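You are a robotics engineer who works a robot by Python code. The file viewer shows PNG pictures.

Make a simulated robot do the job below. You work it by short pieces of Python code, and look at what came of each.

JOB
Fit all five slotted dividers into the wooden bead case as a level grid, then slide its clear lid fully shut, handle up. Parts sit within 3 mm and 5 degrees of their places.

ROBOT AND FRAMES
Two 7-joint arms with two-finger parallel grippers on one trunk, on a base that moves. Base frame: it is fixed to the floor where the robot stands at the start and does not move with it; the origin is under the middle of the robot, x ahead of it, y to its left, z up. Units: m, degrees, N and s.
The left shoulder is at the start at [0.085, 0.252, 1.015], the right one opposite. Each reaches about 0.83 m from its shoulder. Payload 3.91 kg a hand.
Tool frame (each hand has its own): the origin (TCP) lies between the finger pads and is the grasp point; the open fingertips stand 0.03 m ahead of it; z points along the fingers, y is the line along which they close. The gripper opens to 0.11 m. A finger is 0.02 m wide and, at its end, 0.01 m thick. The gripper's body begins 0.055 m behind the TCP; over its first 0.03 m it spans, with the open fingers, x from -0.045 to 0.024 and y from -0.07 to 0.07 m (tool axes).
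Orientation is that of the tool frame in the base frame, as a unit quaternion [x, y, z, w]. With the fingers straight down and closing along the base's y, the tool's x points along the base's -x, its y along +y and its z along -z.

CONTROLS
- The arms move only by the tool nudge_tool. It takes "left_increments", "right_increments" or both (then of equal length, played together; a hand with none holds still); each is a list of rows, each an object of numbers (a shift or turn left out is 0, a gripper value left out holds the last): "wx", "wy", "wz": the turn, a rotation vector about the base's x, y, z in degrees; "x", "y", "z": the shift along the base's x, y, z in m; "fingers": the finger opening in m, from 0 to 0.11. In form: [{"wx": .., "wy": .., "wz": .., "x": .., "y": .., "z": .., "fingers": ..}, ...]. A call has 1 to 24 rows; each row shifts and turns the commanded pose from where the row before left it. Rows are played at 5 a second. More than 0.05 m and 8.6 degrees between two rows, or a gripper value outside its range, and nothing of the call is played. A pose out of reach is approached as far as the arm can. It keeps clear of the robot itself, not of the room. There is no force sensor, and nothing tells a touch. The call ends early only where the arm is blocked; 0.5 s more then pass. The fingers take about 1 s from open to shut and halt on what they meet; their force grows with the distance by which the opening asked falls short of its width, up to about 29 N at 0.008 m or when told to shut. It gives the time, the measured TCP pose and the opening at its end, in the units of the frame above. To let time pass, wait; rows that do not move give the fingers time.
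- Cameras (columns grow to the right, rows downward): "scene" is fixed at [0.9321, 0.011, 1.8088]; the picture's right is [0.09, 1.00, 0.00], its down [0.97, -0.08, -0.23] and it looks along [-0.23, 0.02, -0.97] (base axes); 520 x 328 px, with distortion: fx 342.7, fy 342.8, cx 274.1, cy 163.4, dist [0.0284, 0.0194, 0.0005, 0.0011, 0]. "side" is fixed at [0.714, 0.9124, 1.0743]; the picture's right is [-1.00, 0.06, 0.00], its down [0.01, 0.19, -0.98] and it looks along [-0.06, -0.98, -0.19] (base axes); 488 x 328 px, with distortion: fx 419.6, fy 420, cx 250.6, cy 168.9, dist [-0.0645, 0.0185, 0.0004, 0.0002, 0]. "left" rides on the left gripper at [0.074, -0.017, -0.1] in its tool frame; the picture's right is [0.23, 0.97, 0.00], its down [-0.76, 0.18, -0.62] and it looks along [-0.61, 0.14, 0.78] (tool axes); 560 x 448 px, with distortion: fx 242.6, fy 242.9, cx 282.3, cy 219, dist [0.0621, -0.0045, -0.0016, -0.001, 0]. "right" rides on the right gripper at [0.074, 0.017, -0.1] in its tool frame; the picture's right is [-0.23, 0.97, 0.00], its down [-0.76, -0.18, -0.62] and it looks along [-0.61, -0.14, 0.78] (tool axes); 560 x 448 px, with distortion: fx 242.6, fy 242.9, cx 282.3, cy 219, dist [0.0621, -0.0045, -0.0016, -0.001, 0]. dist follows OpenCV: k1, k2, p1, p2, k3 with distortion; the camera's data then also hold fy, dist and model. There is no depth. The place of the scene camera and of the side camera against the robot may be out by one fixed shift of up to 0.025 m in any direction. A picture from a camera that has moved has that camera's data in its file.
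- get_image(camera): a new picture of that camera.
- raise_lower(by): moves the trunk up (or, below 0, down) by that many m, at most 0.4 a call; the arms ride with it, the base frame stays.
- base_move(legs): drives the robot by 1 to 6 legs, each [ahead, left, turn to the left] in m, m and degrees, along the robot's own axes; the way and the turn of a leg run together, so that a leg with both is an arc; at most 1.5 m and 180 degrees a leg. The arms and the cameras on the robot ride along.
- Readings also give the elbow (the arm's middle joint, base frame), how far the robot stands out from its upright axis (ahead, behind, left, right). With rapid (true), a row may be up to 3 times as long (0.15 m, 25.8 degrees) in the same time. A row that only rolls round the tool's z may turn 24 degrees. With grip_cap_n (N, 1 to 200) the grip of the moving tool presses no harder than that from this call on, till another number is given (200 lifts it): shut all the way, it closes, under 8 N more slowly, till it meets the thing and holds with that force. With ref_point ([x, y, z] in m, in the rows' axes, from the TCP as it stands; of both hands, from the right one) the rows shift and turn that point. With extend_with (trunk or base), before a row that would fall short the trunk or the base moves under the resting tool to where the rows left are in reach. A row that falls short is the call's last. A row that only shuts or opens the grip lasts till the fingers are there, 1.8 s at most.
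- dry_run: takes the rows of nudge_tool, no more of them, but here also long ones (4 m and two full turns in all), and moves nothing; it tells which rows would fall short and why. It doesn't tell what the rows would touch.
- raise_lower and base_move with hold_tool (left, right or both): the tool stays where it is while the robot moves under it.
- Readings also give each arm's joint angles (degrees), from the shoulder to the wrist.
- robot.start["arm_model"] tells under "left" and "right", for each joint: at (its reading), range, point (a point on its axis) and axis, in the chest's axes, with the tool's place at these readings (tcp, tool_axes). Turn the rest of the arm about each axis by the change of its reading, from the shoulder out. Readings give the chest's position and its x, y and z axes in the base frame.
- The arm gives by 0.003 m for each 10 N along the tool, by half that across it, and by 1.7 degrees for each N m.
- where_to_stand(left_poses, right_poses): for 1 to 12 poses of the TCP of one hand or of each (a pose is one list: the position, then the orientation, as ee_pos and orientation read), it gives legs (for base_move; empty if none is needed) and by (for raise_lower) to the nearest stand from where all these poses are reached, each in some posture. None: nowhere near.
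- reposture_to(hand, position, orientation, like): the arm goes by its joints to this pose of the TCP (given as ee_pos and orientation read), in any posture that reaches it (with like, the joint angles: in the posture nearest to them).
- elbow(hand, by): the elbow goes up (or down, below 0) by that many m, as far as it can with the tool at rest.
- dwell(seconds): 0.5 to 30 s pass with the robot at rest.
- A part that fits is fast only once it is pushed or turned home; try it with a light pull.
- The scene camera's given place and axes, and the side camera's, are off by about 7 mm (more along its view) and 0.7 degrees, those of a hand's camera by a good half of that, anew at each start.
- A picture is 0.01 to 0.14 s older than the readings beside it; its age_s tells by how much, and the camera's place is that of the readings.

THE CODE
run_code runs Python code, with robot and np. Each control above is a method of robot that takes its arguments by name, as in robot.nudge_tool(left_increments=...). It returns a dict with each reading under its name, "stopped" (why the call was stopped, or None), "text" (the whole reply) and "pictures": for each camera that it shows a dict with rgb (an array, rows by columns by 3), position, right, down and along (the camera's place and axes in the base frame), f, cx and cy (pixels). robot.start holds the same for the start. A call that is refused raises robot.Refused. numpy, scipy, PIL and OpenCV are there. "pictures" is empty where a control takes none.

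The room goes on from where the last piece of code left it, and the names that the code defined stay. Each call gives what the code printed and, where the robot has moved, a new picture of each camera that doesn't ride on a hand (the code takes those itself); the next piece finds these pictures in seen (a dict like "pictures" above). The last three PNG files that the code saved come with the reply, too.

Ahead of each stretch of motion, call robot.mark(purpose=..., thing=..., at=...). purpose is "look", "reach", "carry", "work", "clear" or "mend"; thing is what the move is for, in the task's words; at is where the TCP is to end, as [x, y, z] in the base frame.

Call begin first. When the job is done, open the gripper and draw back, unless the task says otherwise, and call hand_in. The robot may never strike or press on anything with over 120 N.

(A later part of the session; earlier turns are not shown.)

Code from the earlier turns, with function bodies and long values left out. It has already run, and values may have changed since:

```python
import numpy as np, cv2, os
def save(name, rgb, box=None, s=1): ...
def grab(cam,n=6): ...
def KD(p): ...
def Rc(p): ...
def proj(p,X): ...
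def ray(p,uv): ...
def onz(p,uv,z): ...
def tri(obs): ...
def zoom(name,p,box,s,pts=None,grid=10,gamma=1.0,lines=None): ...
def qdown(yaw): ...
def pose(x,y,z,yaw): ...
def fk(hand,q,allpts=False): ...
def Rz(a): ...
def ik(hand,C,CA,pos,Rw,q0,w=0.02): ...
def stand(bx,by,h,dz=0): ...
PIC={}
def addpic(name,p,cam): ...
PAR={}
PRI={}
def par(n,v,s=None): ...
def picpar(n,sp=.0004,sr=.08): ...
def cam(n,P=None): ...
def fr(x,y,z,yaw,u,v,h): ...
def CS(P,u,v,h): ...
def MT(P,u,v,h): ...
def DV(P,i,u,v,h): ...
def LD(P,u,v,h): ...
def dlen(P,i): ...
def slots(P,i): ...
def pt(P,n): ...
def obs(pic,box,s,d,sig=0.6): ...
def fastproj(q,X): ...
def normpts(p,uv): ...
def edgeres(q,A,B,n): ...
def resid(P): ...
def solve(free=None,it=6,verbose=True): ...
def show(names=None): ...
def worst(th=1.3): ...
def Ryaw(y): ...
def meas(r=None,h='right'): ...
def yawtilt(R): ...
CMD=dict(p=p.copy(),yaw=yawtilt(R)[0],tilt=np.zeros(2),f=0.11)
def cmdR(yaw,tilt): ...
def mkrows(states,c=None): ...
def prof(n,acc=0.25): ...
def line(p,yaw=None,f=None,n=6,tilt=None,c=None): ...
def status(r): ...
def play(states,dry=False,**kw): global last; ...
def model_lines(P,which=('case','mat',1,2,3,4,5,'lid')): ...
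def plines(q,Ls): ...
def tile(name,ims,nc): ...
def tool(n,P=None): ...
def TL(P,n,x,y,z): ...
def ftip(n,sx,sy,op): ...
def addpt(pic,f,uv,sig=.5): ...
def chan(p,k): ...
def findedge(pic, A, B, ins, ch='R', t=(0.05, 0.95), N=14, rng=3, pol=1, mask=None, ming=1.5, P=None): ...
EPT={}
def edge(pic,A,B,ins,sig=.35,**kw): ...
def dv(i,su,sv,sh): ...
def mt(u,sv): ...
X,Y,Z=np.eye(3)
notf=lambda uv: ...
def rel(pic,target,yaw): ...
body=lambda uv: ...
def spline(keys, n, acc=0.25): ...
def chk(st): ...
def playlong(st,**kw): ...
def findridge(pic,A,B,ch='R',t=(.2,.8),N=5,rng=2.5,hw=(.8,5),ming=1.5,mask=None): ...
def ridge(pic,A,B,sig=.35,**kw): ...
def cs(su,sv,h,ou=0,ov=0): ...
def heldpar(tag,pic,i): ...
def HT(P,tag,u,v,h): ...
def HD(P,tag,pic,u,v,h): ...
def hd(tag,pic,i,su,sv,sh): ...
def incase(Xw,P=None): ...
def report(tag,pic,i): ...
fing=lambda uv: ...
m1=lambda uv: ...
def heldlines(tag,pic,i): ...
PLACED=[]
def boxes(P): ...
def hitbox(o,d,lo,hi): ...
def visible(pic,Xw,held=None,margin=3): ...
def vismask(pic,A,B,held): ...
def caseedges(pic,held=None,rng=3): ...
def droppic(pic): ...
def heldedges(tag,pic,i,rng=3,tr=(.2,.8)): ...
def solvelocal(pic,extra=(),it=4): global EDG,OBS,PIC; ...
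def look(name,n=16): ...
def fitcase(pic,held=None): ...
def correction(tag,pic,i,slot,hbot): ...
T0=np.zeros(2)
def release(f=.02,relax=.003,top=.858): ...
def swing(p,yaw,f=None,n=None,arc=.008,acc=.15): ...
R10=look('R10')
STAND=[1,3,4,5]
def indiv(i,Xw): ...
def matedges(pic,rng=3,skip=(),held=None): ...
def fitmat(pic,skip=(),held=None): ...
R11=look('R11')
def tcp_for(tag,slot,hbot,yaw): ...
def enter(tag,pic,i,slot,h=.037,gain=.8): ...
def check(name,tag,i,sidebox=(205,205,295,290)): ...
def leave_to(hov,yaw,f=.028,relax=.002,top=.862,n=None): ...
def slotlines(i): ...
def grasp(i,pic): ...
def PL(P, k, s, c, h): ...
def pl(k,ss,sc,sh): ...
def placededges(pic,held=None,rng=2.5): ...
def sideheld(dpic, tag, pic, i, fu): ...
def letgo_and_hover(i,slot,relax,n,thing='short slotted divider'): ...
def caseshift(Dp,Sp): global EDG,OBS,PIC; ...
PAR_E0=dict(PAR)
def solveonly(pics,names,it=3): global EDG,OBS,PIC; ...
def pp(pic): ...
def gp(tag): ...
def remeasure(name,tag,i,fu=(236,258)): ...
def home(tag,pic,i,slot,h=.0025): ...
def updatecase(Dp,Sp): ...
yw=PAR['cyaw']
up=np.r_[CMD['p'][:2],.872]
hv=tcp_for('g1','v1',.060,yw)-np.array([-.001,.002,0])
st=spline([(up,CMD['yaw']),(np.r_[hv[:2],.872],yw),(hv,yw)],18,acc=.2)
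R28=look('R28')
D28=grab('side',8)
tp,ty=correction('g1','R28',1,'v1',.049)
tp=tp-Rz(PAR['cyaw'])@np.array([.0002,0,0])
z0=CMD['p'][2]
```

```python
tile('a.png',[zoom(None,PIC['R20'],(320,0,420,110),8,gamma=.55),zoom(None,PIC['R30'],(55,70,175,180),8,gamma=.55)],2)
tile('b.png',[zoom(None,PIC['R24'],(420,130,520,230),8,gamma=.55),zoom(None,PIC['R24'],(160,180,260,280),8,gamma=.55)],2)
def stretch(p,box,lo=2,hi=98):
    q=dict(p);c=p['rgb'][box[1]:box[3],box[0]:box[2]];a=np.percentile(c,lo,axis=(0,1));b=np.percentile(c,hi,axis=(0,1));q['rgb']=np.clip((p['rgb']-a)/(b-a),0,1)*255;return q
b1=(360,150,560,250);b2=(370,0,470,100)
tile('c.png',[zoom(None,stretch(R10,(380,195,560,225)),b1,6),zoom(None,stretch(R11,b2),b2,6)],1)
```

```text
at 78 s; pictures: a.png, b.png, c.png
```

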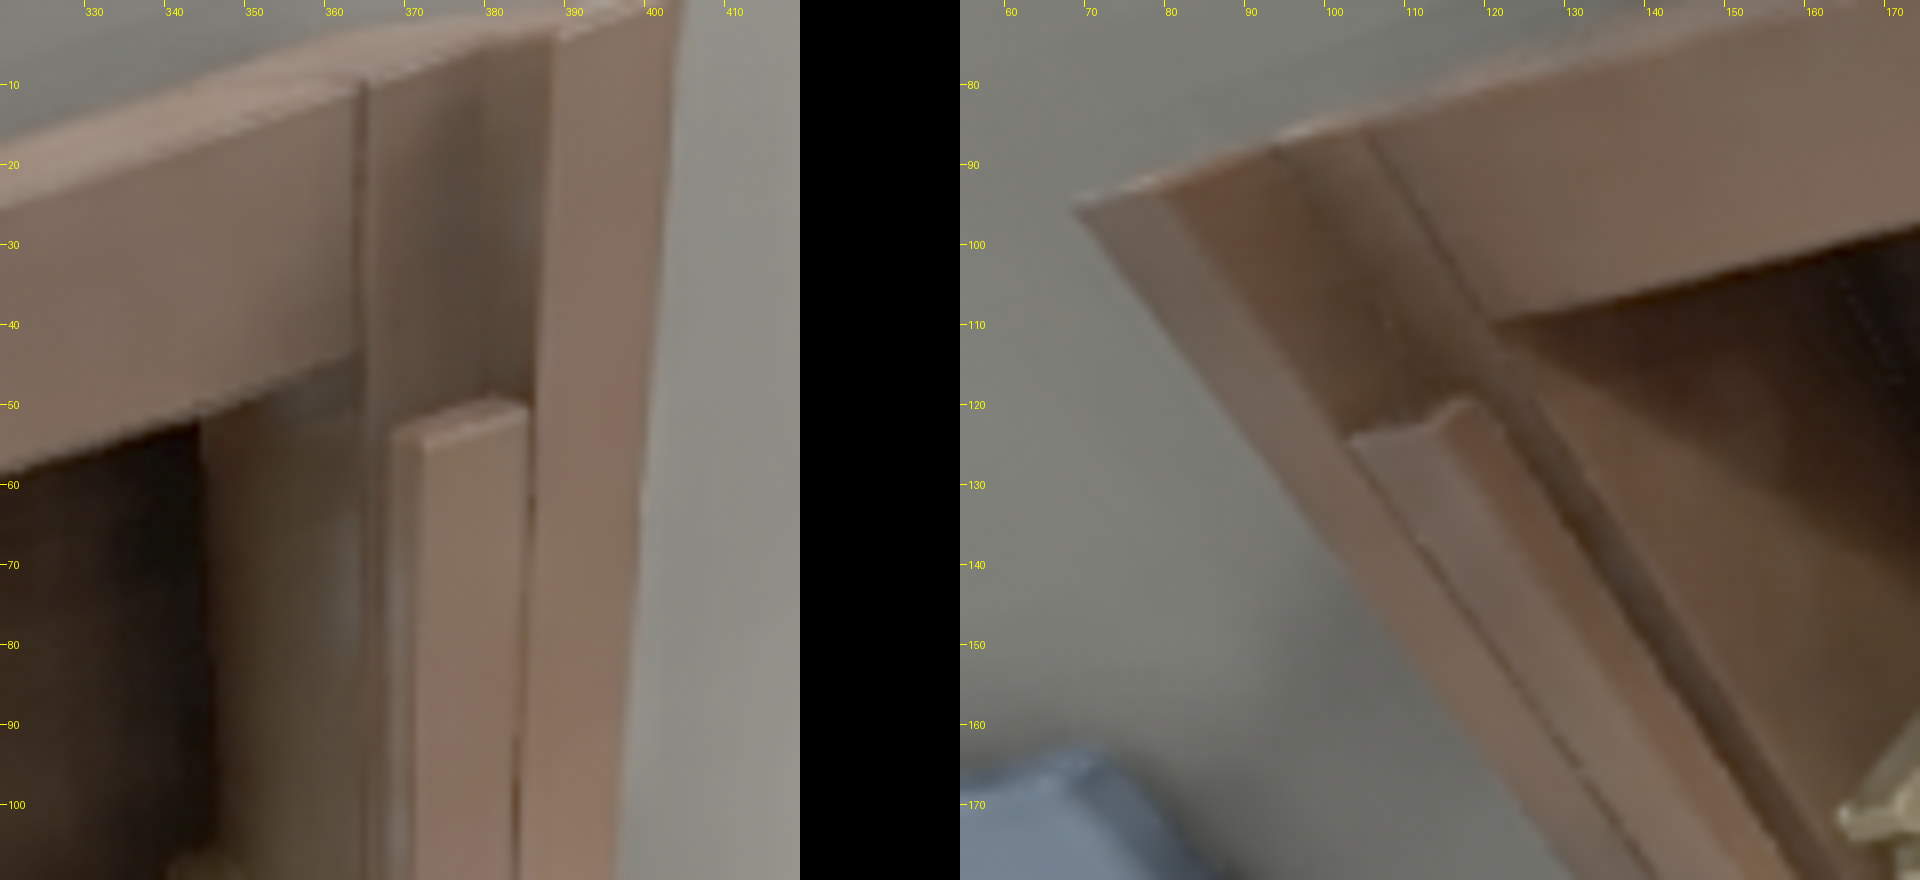

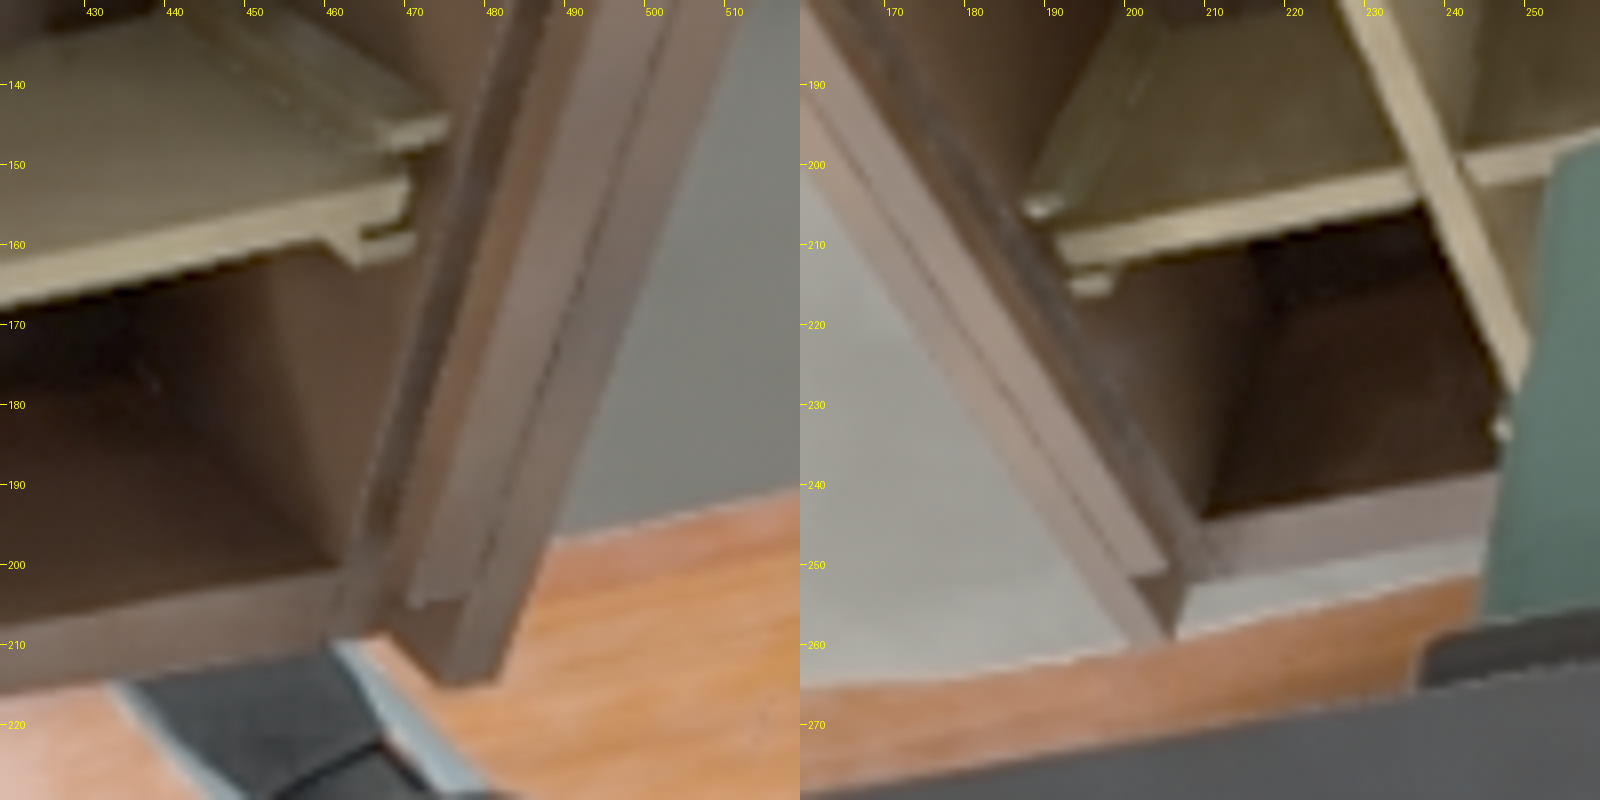

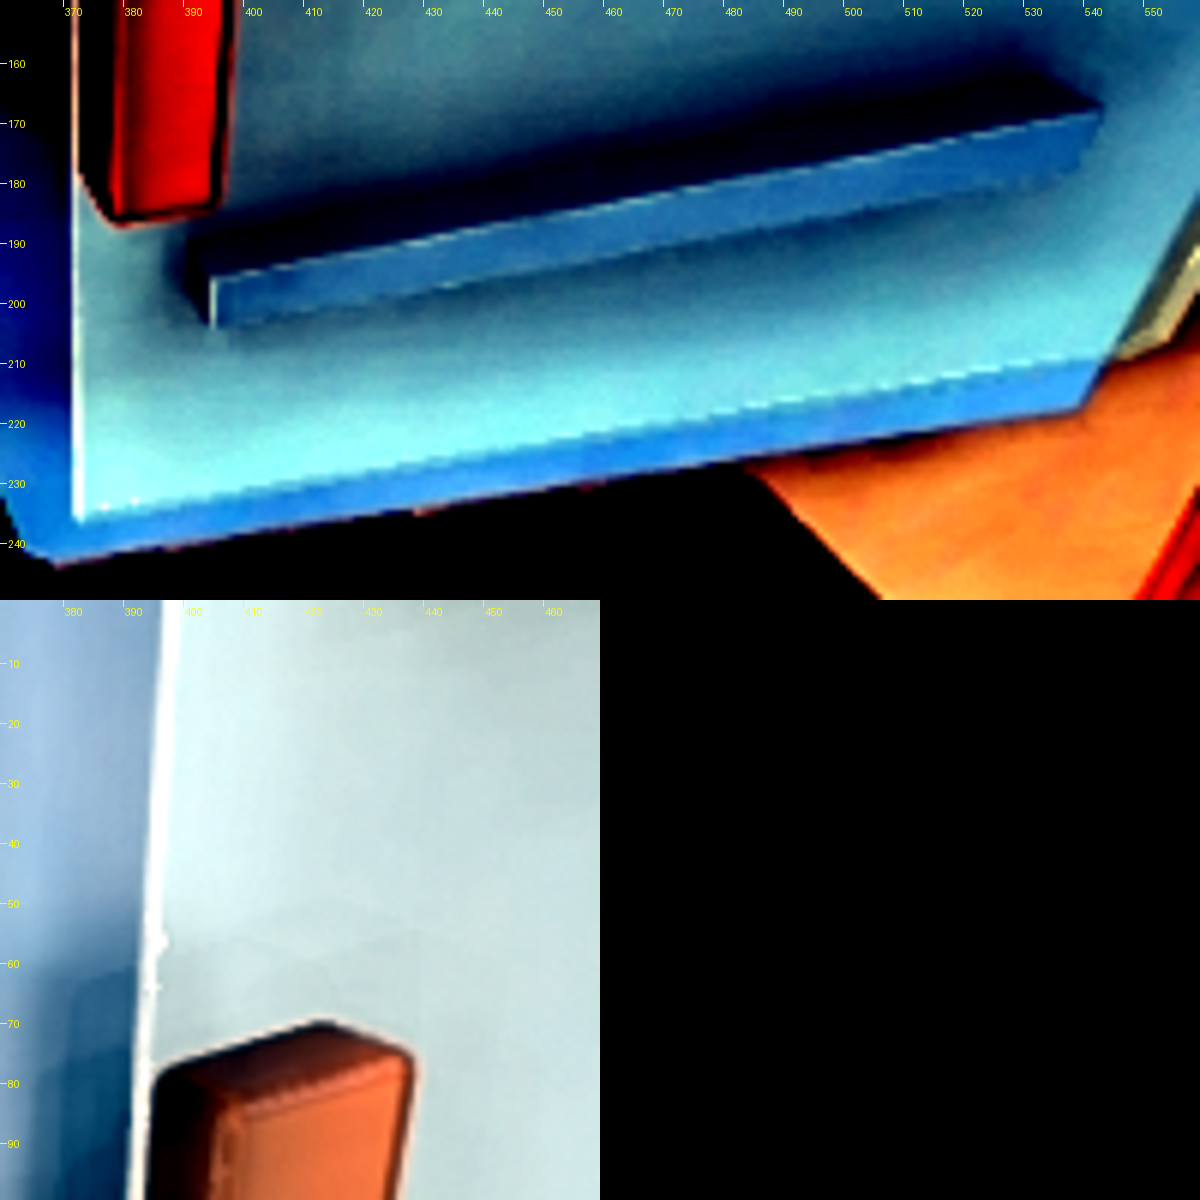

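```python
PLACED.append('v1')
keepP=list(PLACED)
for pic,h,pl_ in(('R20',('g4',4),['u1','u2']),('R18',('g4',4),['u1','u2']),('R24',('g3',3),['u1','u2','v3']),('R30',('g1',1),['u1','u2','v2','v3'])):
    for i in range(3): PRI[f'{pic}_p{i}']=(0,.002);PRI[f'{pic}_r{i}']=(0,np.radians(.3))
    PLACED[:]=pl_
    if pic in('R20','R18'): placededges(pic,h,rng=4)
    solvelocal(pic)
PLACED[:]=keepP
def bp(pic,uv,h=None,v=None):
    q=cam(pic);o=incase(q['position']);d=Rz(-PAR['cyaw'])@ray(q,uv)[0]
    t=(h-o[2])/d[2] if h is not None else (v-o[1])/d[1]
    return ((o+t*d)*1000).round(1)
H,hn,b=PAR['H'],PAR['hn'],PAR['b']
for pic,L in(('R20',[('cheek top in',(388.7,4.3),H),('top out',(404.7,0),H),('ledge',(380,5),hn),('wall in',(364.5,10),hn),('wall in2',(364.5,43),hn),('rail top',(372.5,54.5),H),('rail top2',(385.5,50.5),H),('rail bot',(368.5,53.5),None)]),
             ('R30',[('top out',(68.5,95.5),H),('cheek top in',(79,93.5),H),('ledge',(93.5,87.5),hn),('wall in',(104.5,85.5),hn),('wall in2',(121,109.7),hn),('rail top2',(102.8,124.5),H),('rail top',(114,122.5),H),('rail bot',(118.5,119),None)]),
             ('R24',[('cheek top in',(474,215.3),H),('top out',(481.7,214.5),H),('ledge',(468,209),hn),('wall in',(460.5,209.7),hn),('rail top',(470.5,205.3),H),('rail top2',(478,203.7),H),('rail bot',(478.7,164),None),('groove bot',(473.5,164),None)])):
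    print(pic)
    for n,uv,h in L: print('  ',n,bp(pic,uv,h=h) if h else bp(pic,uv,v=b*(1 if pic=='R20' else -1)))
# lid
def ld(u,sv,h): return lambda P:LD(P,P[u] if isinstance(u,str) else u,sv*P['lw'],-P['lt'] if h<0 else 0)
def hnd(u,sv,top): return lambda P:LD(P,P[u],sv*P['hw'],P['hh'] if top else 0)
par('lt',.003,.001)
for pic in('R10','R11','R15','R16'):
    edge(pic,hnd('h1',1,1),hnd('h1',-1,1),-X,ch='RB',rng=3,N=10,t=(.1,.9))
    edge(pic,hnd('h0',1,0),hnd('h0',-1,0),X,ch='RB',rng=3,N=10,t=(.1,.9))
    edge(pic,hnd('h0',-1,1),hnd('h1',-1,1),Y,ch='RB',rng=3,N=4,t=(.25,.75))
    edge(pic,hnd('h0',1,0),hnd('h1',1,0),-Y,ch='RB',rng=3,N=4,t=(.25,.75))
    edge(pic,hnd('h1',1,0),hnd('h1',1,1),-Y,ch='RB',rng=3,N=3,t=(.3,.7))
    edge(pic,hnd('h0',-1,0),hnd('h0',-1,1),Y,ch='RB',rng=3,N=3,t=(.3,.7))
    edge(pic,ld(0,1,-1),ld(0,-1,-1),X,ch='G',rng=4,N=24,mask=body,ming=2)
for pic in('R10','R15','R21'):
    edge(pic,ld(0,-1,0),ld('ll',-1,0),Y,ch='G',rng=3,N=20,ming=1,mask=lambda uv:body(uv) and uv[0]<540 and uv[1]<235)
edge('R10',ld('ll',1,0),ld('ll',-1,0),-X,ch='B',rng=3,N=8,t=(.85,.97),ming=1)
for A,B,ins in((ld(0,1,0),ld('ll',1,0),-Y),(ld(0,-1,0),ld(.06,-1,0),Y),(ld(0,-1,0),ld(0,1,0),X),(ld('ll',0.1,0),ld('ll',1,0),-X)):
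    edge('S0',A,B,ins,ch='G',rng=2,N=14,ming=1,mask=lambda uv:not(205<uv[0]<240 and uv[1]<250),sig=.25)
LP=['lx','ly','lyaw','lz','lw','ll','hw','h0','h1','hh','lt']
Pn=dict(PAR);PAR.update({k:PAR_E0[k] for k in('cx','cy','cyaw')})
solveonly(['S0','D0','R1','R10','R11','R15','R16','R21'],LP);show(LP+['zt','zm'])
PAR.update({k:Pn[k] for k in('cx','cy','cyaw')})
tile('a.png',[zoom(None,PIC[p],(360,0,560,270),4,gamma=.8,lines=plines(cam(p),model_lines(PAR,('lid',))),pts=EPT[p]) for p in('R10','R15')],2)
```

```text
rms 0.8522589361823243 52
rms 0.44564587534156674 74
rms 0.5232182170964833 111
rms 0.6017912852889734 72
R20
   cheek top in [-79.4 109.6  55.5]
   top out [-79.1 114.4  55.5]
   ledge [-79.4 109.9  45.7]
   wall in [-79.5 104.7  45.7]
   wall in2 [-70.3 104.7  45.7]
   rail top [-67.7 105.   55.5]
   rail top2 [-67.7 109.3  55.5]
   rail bot [-67.6 104.7  51.3]
R30
   top out [ -79.3 -114.5   55.5]
   cheek top in [ -79.1 -110.2   55.5]
   ledge [ -79.4 -110.3   45.7]
   wall in [ -79.1 -105.6   45.7]
   wall in2 [ -69.8 -105.2   45.7]
   rail top2 [ -67.5 -109.7   55.5]
   rail top [ -67.3 -104.8   55.5]
   rail bot [ -67.5 -104.7   51.7]
R24
   cheek top in [ -77.7 -109.1   55.5]
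   top out [ -78.2 -114.1   55.5]
   ledge [ -79.5 -110.7   45.7]
   wall in [ -79.  -105.5   45.7]
   rail top [ -67.2 -104.6   55.5]
   rail top2 [ -66.9 -109.2   55.5]
   rail bot [ -36.1 -104.7   51.3]
   groove bot [ -38.4 -104.7   46.7]
rms 0.6201978051985273 1010
lx=908.08(0.15) ly=-144.87(0.10) lyaw=-7.87(0.07) lz=20.52(0.19) lw=107.41(0.19) ll=149.20(0.95) hw=39.35(0.07) h0=0.89(0.18) h1=13.50(0.19) hh=14.98(0.17) lt=2.66(0.34) zt=748.27(0.67) zm=4.96(0.66)
at 78 s; pictures: a.png
```

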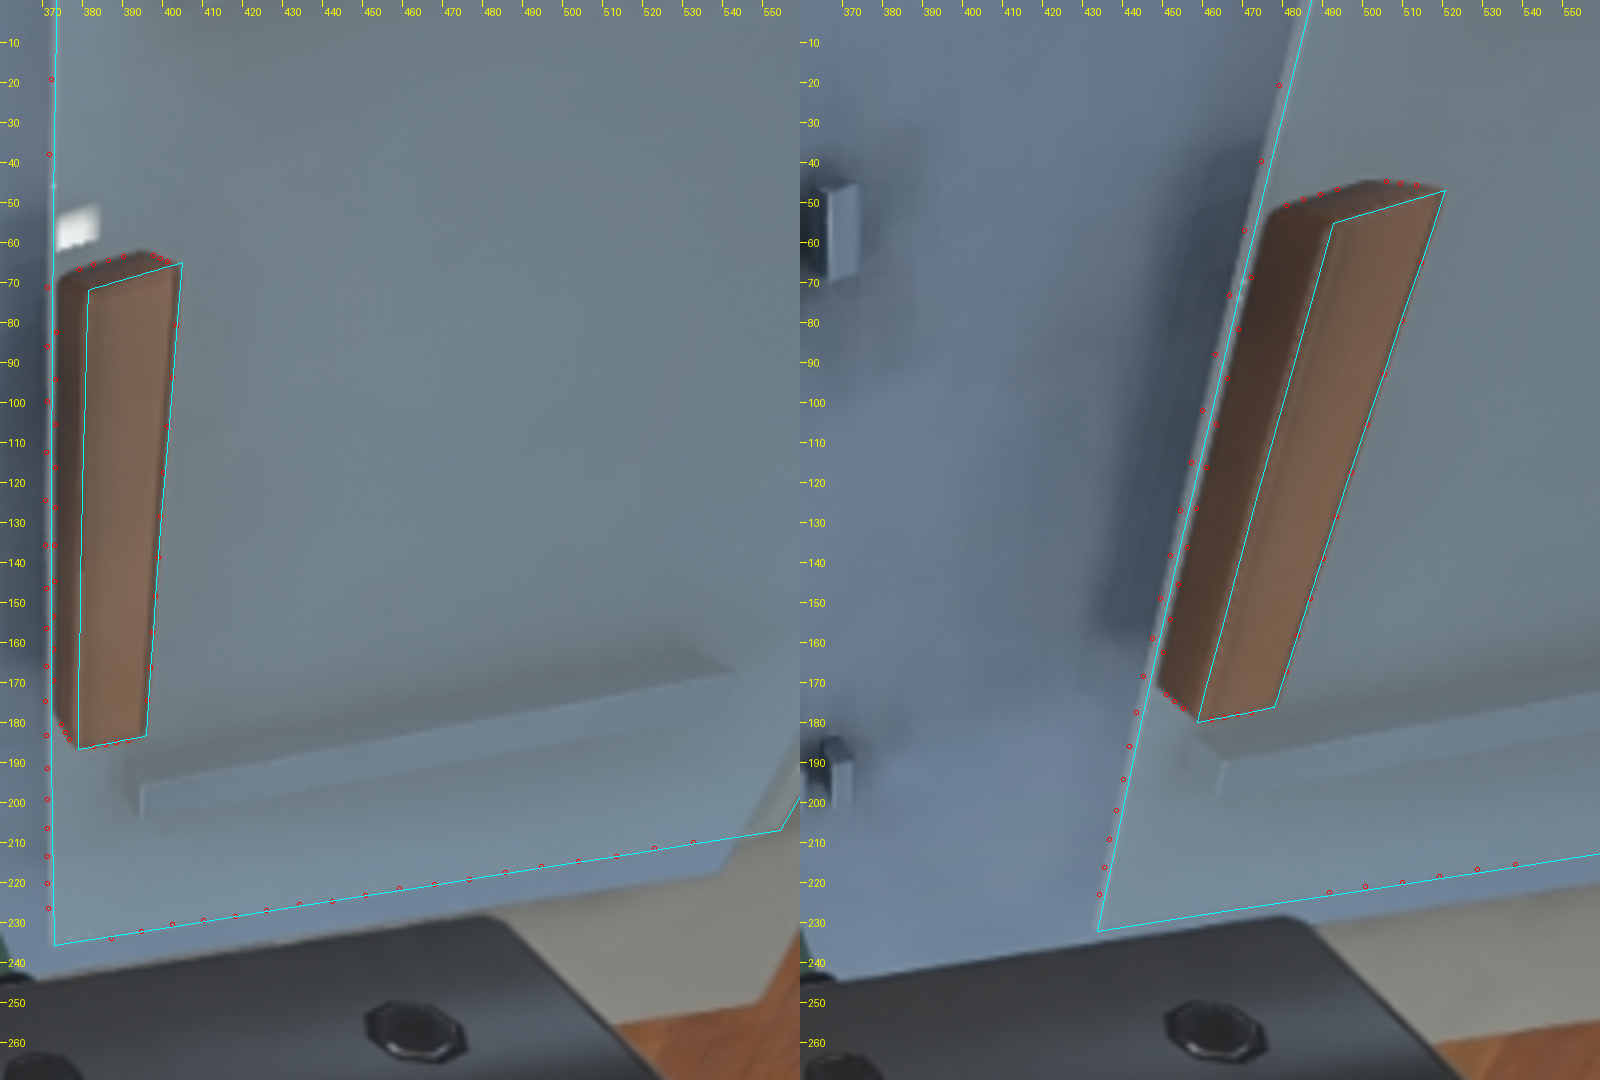

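```python
robot.mark(purpose='clear',thing='last short slotted divider',at=[round(CMD['p'][0],3),round(CMD['p'][1],3),0.86])
p=CMD['p']+[0,0,.0035]
play([(p,CMD['yaw'],T0,None),(p,CMD['yaw'],T0,.018)])
gl=LD(PAR,(PAR['h0']+PAR['h1'])/2,0,.0325);hov=gl+[0.0005,-0.002,.032];yw=PAR['lyaw']-90.1
st=spline([(np.r_[CMD['p'][:2],.864],CMD['yaw']),(np.r_[hov[:2],.85],yw),(hov,yw)],20,acc=.2)
st=[(a,b,c,.036 if k>4 else None) for k,(a,b,c,d) in enumerate(st)];chk(st);print([s[0].round(3) for s in st[:5]],[round(s[1]) for s in st[:5]])
pre=CS(PAR,-.216,0,.083)
play(st+[(gl,yw,T0,None),(gl+[0,0,.065],yw,T0,None),(np.r_[pre[:2],.866],yw-1,T0,None)],dry=True)
robot.mark(purpose='reach',thing='handle of the clear lid',at=gl.round(3).tolist())
play(st)
R31=look('R31')
D31=grab('side',10);S31=grab('scene',10);addpic('D31',D31,'side')
zoom('a.png',R31,(0,0,560,290),3,grid=20,gamma=.8,lines=plines(cam('R31'),model_lines(PAR,('mat','lid'))))
tile('b.png',[zoom(None,D31,(175,215,300,320),6,gamma=.65),zoom(None,S31,(285,120,385,192),8,gamma=.65)],2)
updatecase(D31,S31)
```

```text
t 78.7 stopped None pos [0.6637 0.1721 0.8048] err mm [-1.1  2.3 -0.6] yaw -8.95 (cmd -8.68) tilt [ 0.11 -0.12] grip 0.0178 q [122.9, 34.9, -90.6, 101.7, -92.2, 88.4, -74.2] chest [0.196, 0.071, 1.0263]
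["right joints allow a turn about the tool's z of: [240.0, -90.0]"]
20 max step 0.03 max turn 6.62
[array([0.665, 0.17 , 0.809]), array([0.665, 0.17 , 0.82 ]), array([0.665, 0.17 , 0.839]), array([0.67 , 0.163, 0.856]), array([0.684, 0.145, 0.863])] [-9, -9, -9, -11, -16]
every row is in reach
t 83.2 stopped None pos [ 0.9146 -0.1456  0.8327] err mm [-1.1  2.3 -0.6] yaw -97.70 (cmd -97.97) tilt [0. 0.] grip 0.0357 q [124.0, 60.7, -87.4, 62.6, -91.2, 91.5, -50.3] chest [0.1965, 0.0716, 1.0291]
["right joints allow a turn about the tool's z of: [220.0, -120.0]"]
case shift [-0.6   0.07 -0.24]
at 83 s; pictures: scene, side, a.png, b.png
```

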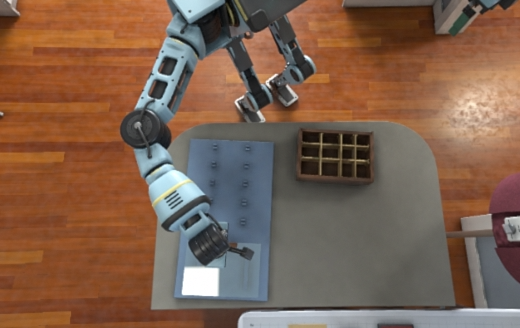

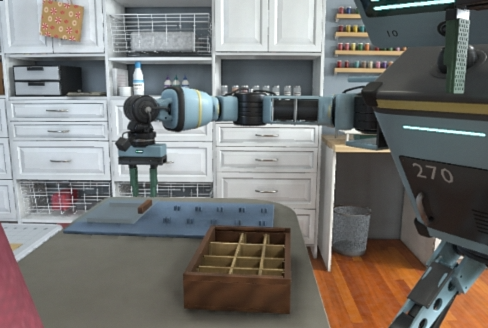

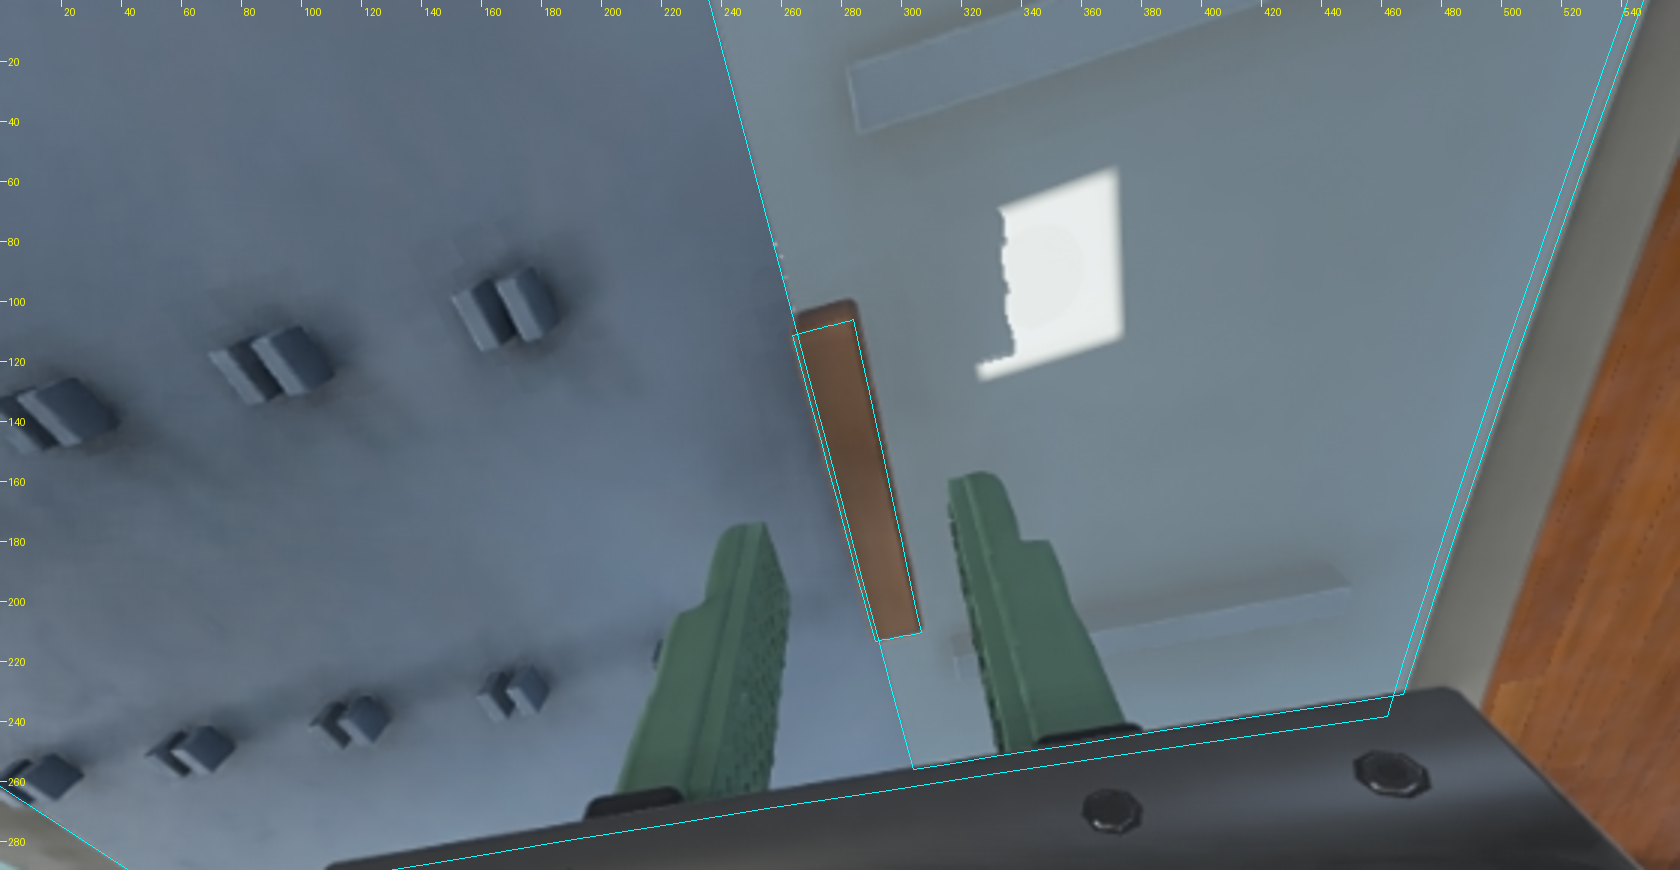

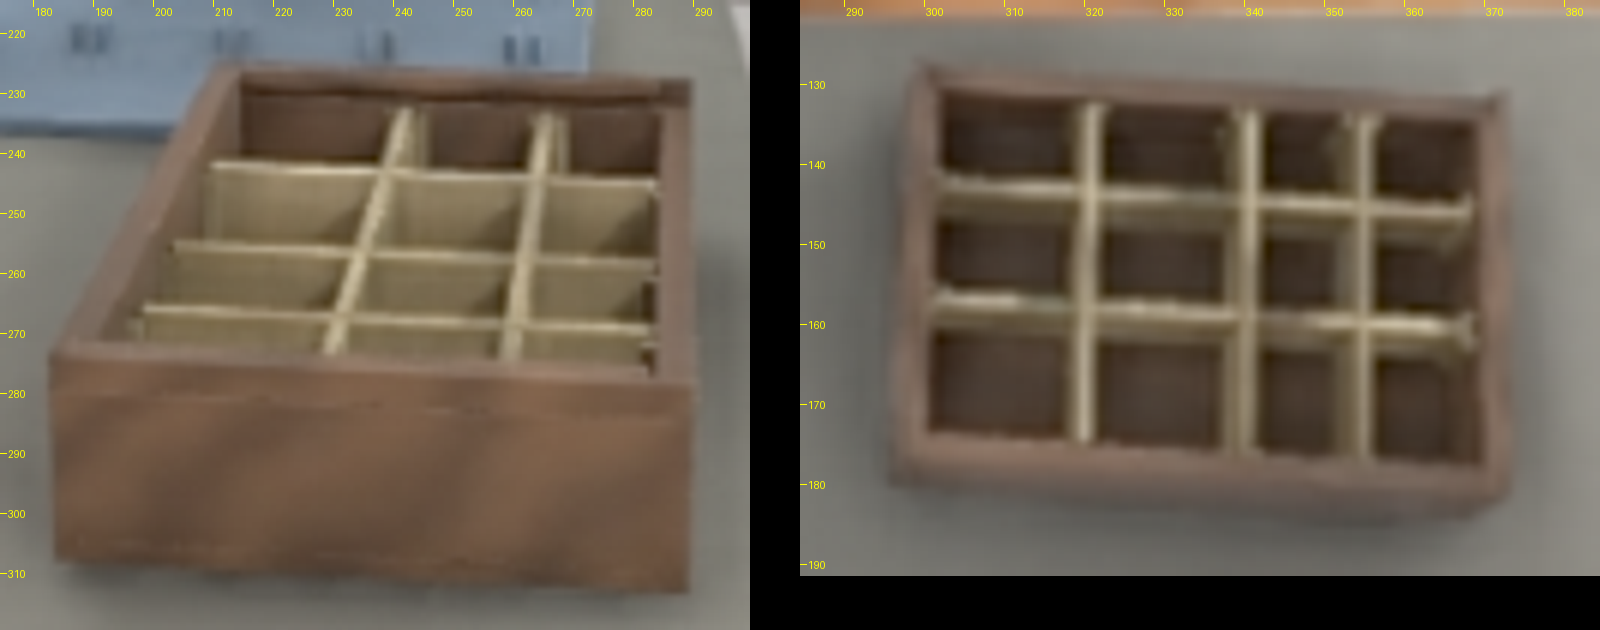

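```python
def handle_edges(pic,hf,lf,rng=3,top_t=(.1,.9),far=True):
    R=tool(pic)[1];ex,ey=R[:,0],R[:,1]
    nof=lambda uv: body(uv) and not((255<uv[0]<312 and uv[1]>158) if PIC[pic]['open']<.02 else False)
    edge(pic,hf('h0',1,1),hf('h0',-1,1),ey,ch='RB',rng=rng,N=12,t=top_t,mask=nof)
    edge(pic,hf('h1',1,0),hf('h1',-1,0),-ey,ch='RB',rng=rng,N=12,t=top_t,mask=nof)
    edge(pic,hf('h0',1,0),hf('h1',1,0),-ex,ch='RB',rng=rng,N=5,t=(.25,.75))
    if far: edge(pic,hf('h0',-1,1),hf('h1',-1,1),ex,ch='RB',rng=rng,N=4,t=(.25,.75))
handle_edges('R31',hnd,ld)
edge('R31',ld(0,1,0),ld(0,0.4,0),X,ch='G',rng=3,N=14,ming=1.5)
edge('R31',ld('ll',1,0),ld('ll',-1,0),-X,ch='G',rng=3,N=24,ming=1,mask=lambda uv:uv[1]<222)
Pn=dict(PAR);PAR.update({k:PAR_E0[k] for k in('cx','cy','cyaw')})
solveonly(['S0','D0','R1','R10','R11','R15','R16','R21','R31'],LP+pp('R31'));show(LP+pp('R31'))
PAR.update({k:Pn[k] for k in('cx','cy','cyaw')})
zoom('b.png',R31,(220,0,560,270),4,gamma=.8,lines=plines(cam('R31'),model_lines(PAR,('lid',))),pts=EPT['R31'])
gl=LD(PAR,(PAR['h0']+PAR['h1'])/2,0,.0325)
print(tool('R31')[0],yawtilt(tool('R31')[1]),gl)
tp,ty=rel('R31',gl,PAR['lyaw']-90)
st=line(tp,ty,0.026,n=5)
for k,s in enumerate(st):
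    w=min(1,(k+1)/2); st[k]=(np.r_[CMD['p'][:2]+(tp[:2]-CMD['p'][:2])*w,s[0][2]],CMD['yaw']+(ty-CMD['yaw'])*w,s[2],s[3])
st.append((tp,ty,np.zeros(2),0.0))
play(st)
R32=look('R32');D32=grab('side',10);addpic('D32',D32,'side')
zoom('a.png',R32,(220,0,560,270),4,gamma=.8,lines=plines(cam('R32'),model_lines(PAR,('lid',))))
zoom('c.png',D32,(55,160,200,245),9,gamma=.9,lines=plines(cam('D32'),model_lines(PAR,('lid',))))
```

```text
rms 0.6116012244156228 1070
lx=908.24(0.13) ly=-144.84(0.10) lyaw=-7.87(0.06) lz=20.64(0.18) lw=107.33(0.19) ll=149.09(0.46) hw=39.32(0.06) h0=0.63(0.14) h1=13.32(0.15) hh=14.92(0.16) lt=3.05(0.29) R31_p0=0.17(0.39) R31_p1=0.02(0.40) R31_p2=0.86(0.39) R31_r0=-0.01(0.12) R31_r1=-0.01(0.11) R31_r2=0.14(0.12)
[ 0.91524488 -0.14457123  0.83356675] (np.float64(-97.6743312761202), array([0.09218609, 0.07384217])) [ 0.91515695 -0.14579372  0.80140453]
t 85.0 stopped None pos [ 0.916  -0.1468  0.8003] err mm [ 0.4  2.3 -0.8] yaw -98.19 (cmd -98.17) tilt [0. 0.] grip 0.0135 q [121.5, 60.6, -89.9, 62.2, -90.1, 86.9, -50.2] chest [0.1954, 0.0713, 1.0287]
["right joints allow a turn about the tool's z of: [220.0, -120.0]"]
at 85 s; pictures: scene, side, b.png, a.png, c.png
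```

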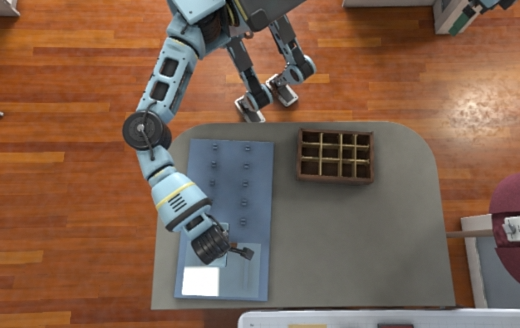

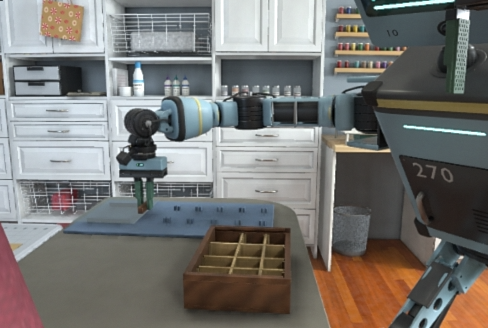

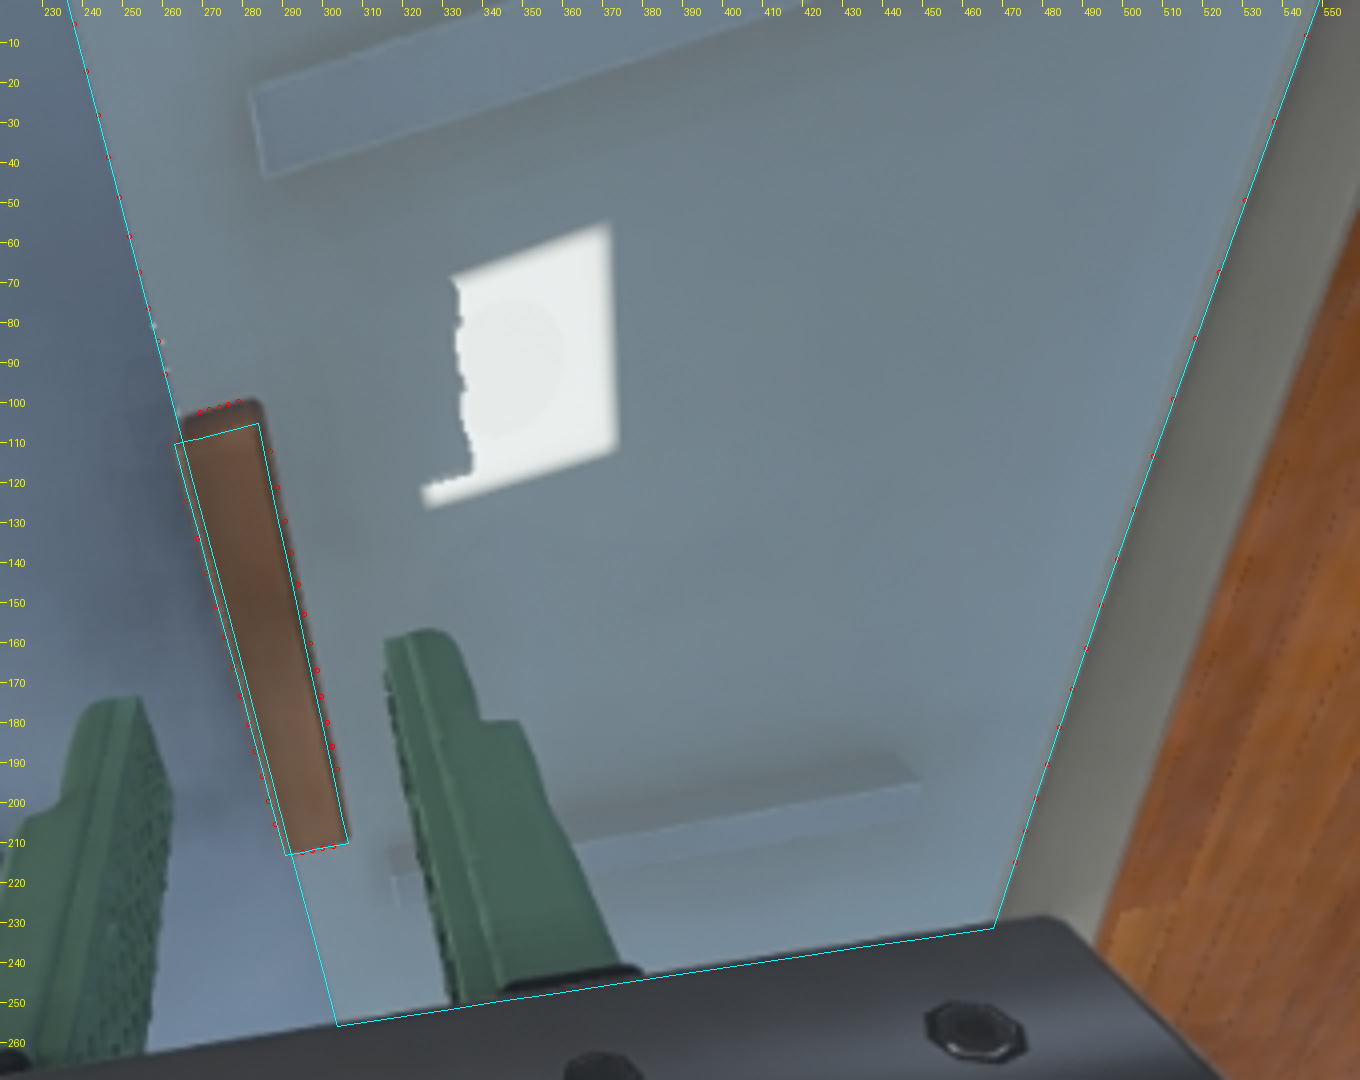

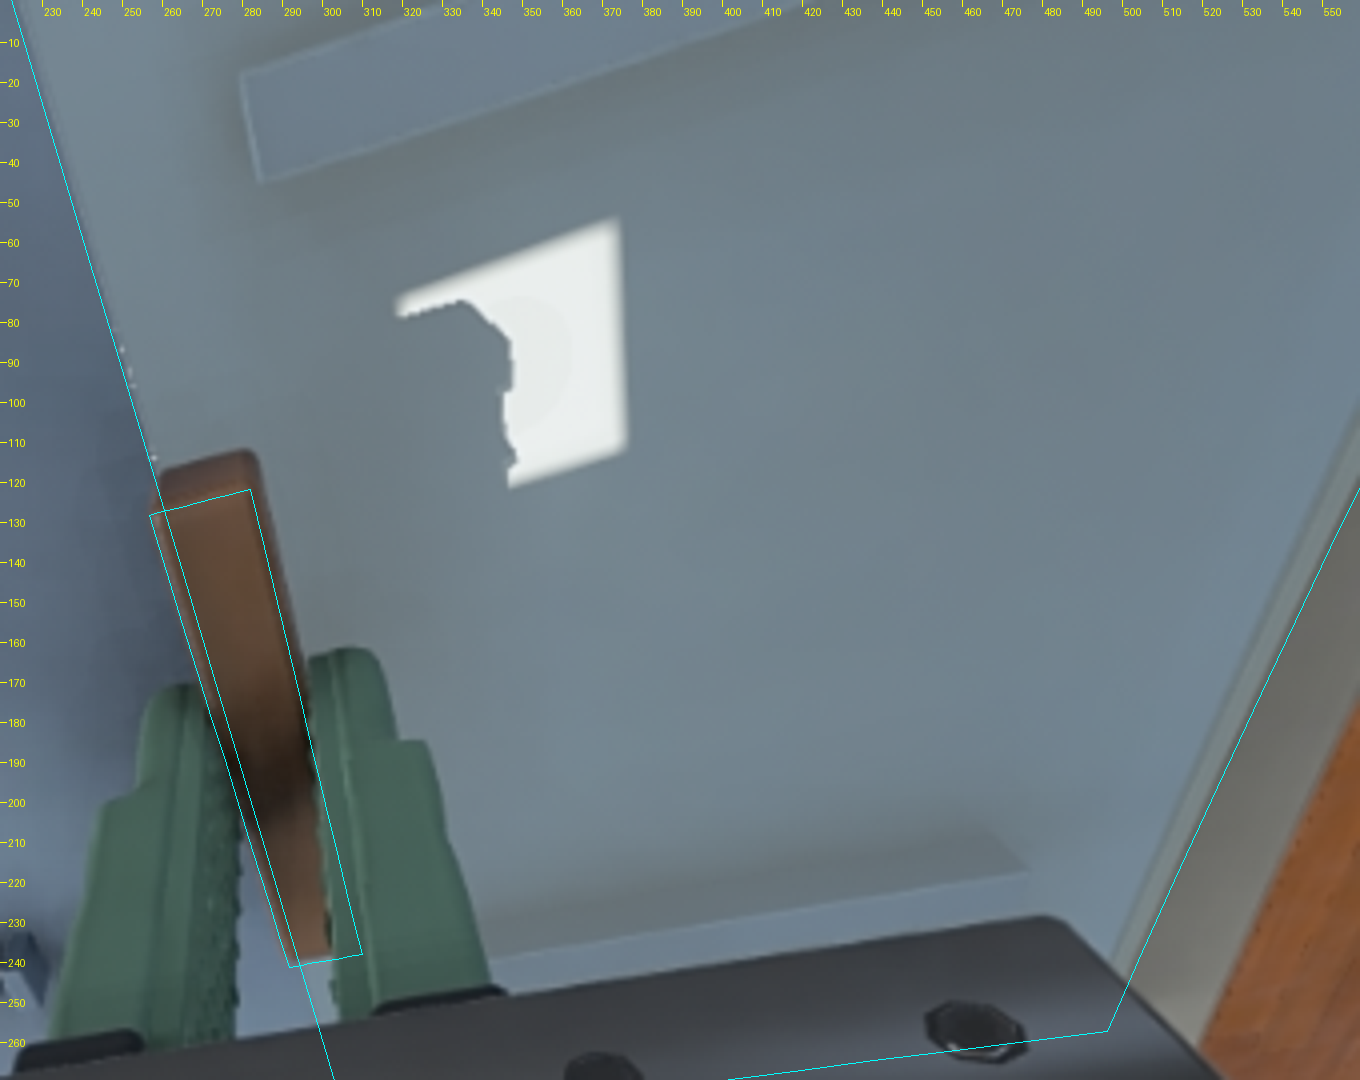

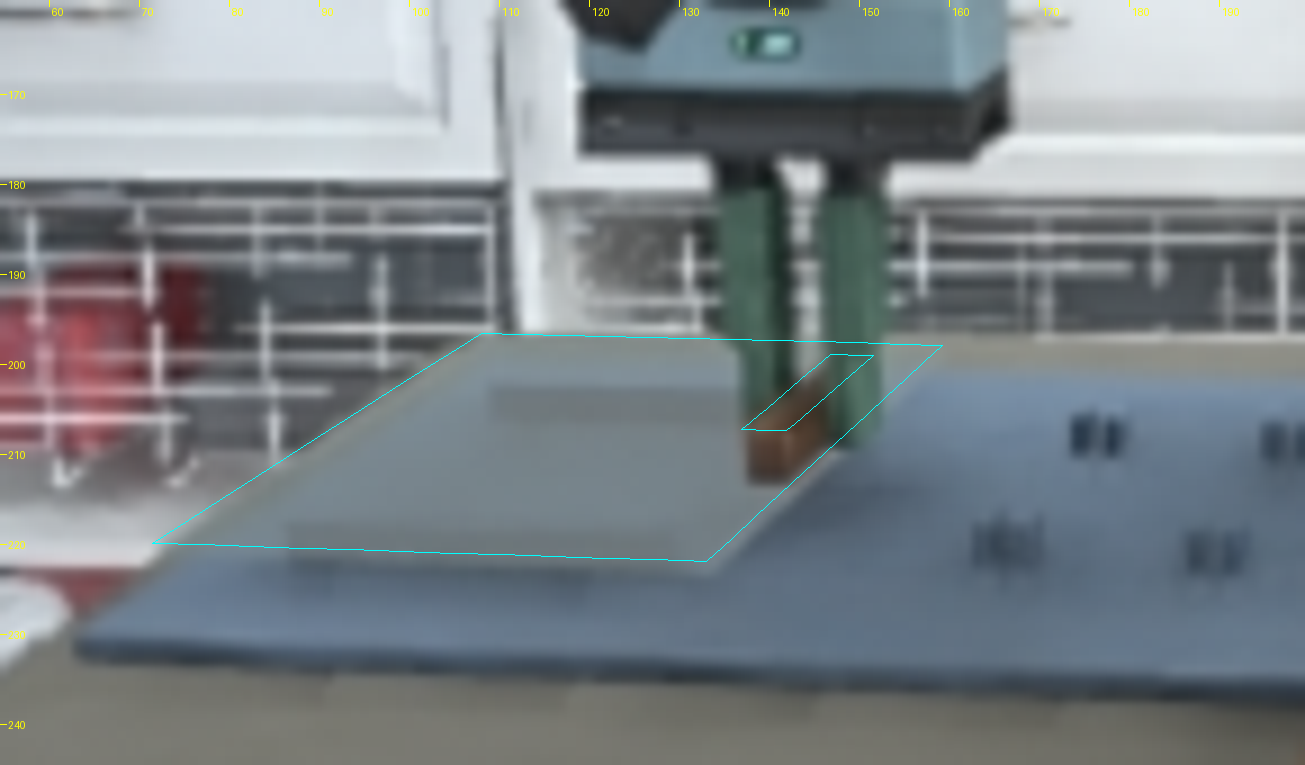

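```python
def lid_edges(pic,hf,lf,rng=3,far_ch='G'):
    ey=tool(pic)[1][:,1]
    handle_edges(pic,hf,lf,rng,top_t=(.08,.36),far=False)
    edge(pic,hf('h0',-1,1),hf('h1',-1,1),tool(pic)[1][:,0],ch='RB',rng=rng,N=3,t=(.15,.45))
    edge(pic,lf(0,1,0),lf(0,0.42,0),ey,ch='G',rng=rng,N=14,ming=1.5)
    edge(pic,lf('ll',0,0),lf('ll',-1,0),-ey,ch=far_ch,rng=rng,N=24,ming=1,mask=lambda uv:uv[1]<228)
lid_edges('R32',hnd,ld);solvelocal('R32');droppic('R32');lid_edges('R32',hnd,ld,2);solvelocal('R32')
p,R=tool('R32');c=R.T@(LD(PAR,0,0,0)-p);au=R.T@(LD(PAR,1,0,0)-LD(PAR,0,0,0));av=R.T@(LD(PAR,0,1,0)-LD(PAR,0,0,0));print(c,au,av,yawtilt(R))
def lidpar(tag,c,yaw,sag,roll,s=1):
    par(tag+'x',c[0],.0003*s);par(tag+'y',c[1],.0003*s);par(tag+'z',c[2],.0004*s);par(tag+'yaw',yaw,.2*s);par(tag+'pdeg',sag,1.5);par(tag+'rdeg',roll,.25*s)
def LT(P,tag,u,v,h):
    a,s,r=np.radians([P[tag+'yaw'],P[tag+'pdeg'],P[tag+'rdeg']]);u0=u-.007;h0=h-.007
    return np.array([P[tag+'x']+v-a*u0+r*h0,P[tag+'y']+u+a*v+s*h0,P[tag+'z']-h+s*u0+r*v])
def LH(P,tag,pic,u,v,h): return TL(P,pic,*LT(P,tag,u,v,h))
def ldh(tag,pic): return lambda u,sv,h:(lambda P:LH(P,tag,pic,P[u] if isinstance(u,str) else u,sv*P['lw'],-P['lt'] if h<0 else 0))
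def hndh(tag,pic): return lambda u,sv,top:(lambda P:LH(P,tag,pic,P[u],sv*P['hw'],P['hh'] if top else 0))
def lidlines(tag,pic):
    lf,hf=ldh(tag,pic),hndh(tag,pic);Ls=[]
    for c in([lf(0,-1,0),lf(0,1,0),lf('ll',1,0),lf('ll',-1,0)],[hf('h0',-1,1),hf('h0',1,1),hf('h1',1,1),hf('h1',-1,1)]):
        c=[f(PAR) for f in c];Ls+=list(zip(c,c[1:]+c[:1]))
    return Ls
def lidreport(tag,pic):
    for u in('ll',0):
        print('lead' if u else 'rear',[(incase(ldh(tag,pic)(u,sv,-1)(PAR))*1000).round(1).tolist() for sv in(1,0,-1)])
lidpar('gl',c,np.degrees(av[1]),np.degrees(au[2]),np.degrees(av[2]));show(gp('gl'))
pre=CS(PAR,-.216,0,.083)
robot.mark(purpose='carry',thing='clear lid',at=pre.round(3).tolist())
play(line(np.r_[CMD['p'][:2],.866],n=6))
R33=look('R33');D33=grab('side',10);addpic('D33',D33,'side')
zoom('a.png',R33,(220,0,560,270),4,gamma=.8,lines=plines(cam('R33'),lidlines('gl','R33')))
zoom('c.png',D33,(55,140,200,245),9,gamma=.9,lines=plines(cam('D33'),lidlines('gl','R33')))
```

```text
rms 0.4493382001562479 48
rms 0.44859545748421803 51
[ 0.00061065 -0.00708478  0.03180008] [ 0.00227759  0.99999174 -0.00336493] [ 0.99999502 -0.00228492 -0.00217745] (np.float64(-98.00439398488096), array([-0.09717143,  0.20807014]))
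glx=0.61(0.00) gly=-7.08(0.00) glz=31.80(0.00) glyaw=-0.13(0.00) glpdeg=-0.19(0.00) glrdeg=-0.12(0.00)
t 86.7 stopped None pos [ 0.9154 -0.144   0.865 ] err mm [-0.2  5.1 -1. ] yaw -98.19 (cmd -98.17) tilt [-0.01 -0.16] grip 0.0135 q [127.8, 60.3, -87.6, 62.0, -91.1, 95.0, -50.1] chest [0.1955, 0.0713, 1.0286]
["right joints allow a turn about the tool's z of: [220.0, -120.0]"]
at 87 s; pictures: scene, side, a.png, c.png
```

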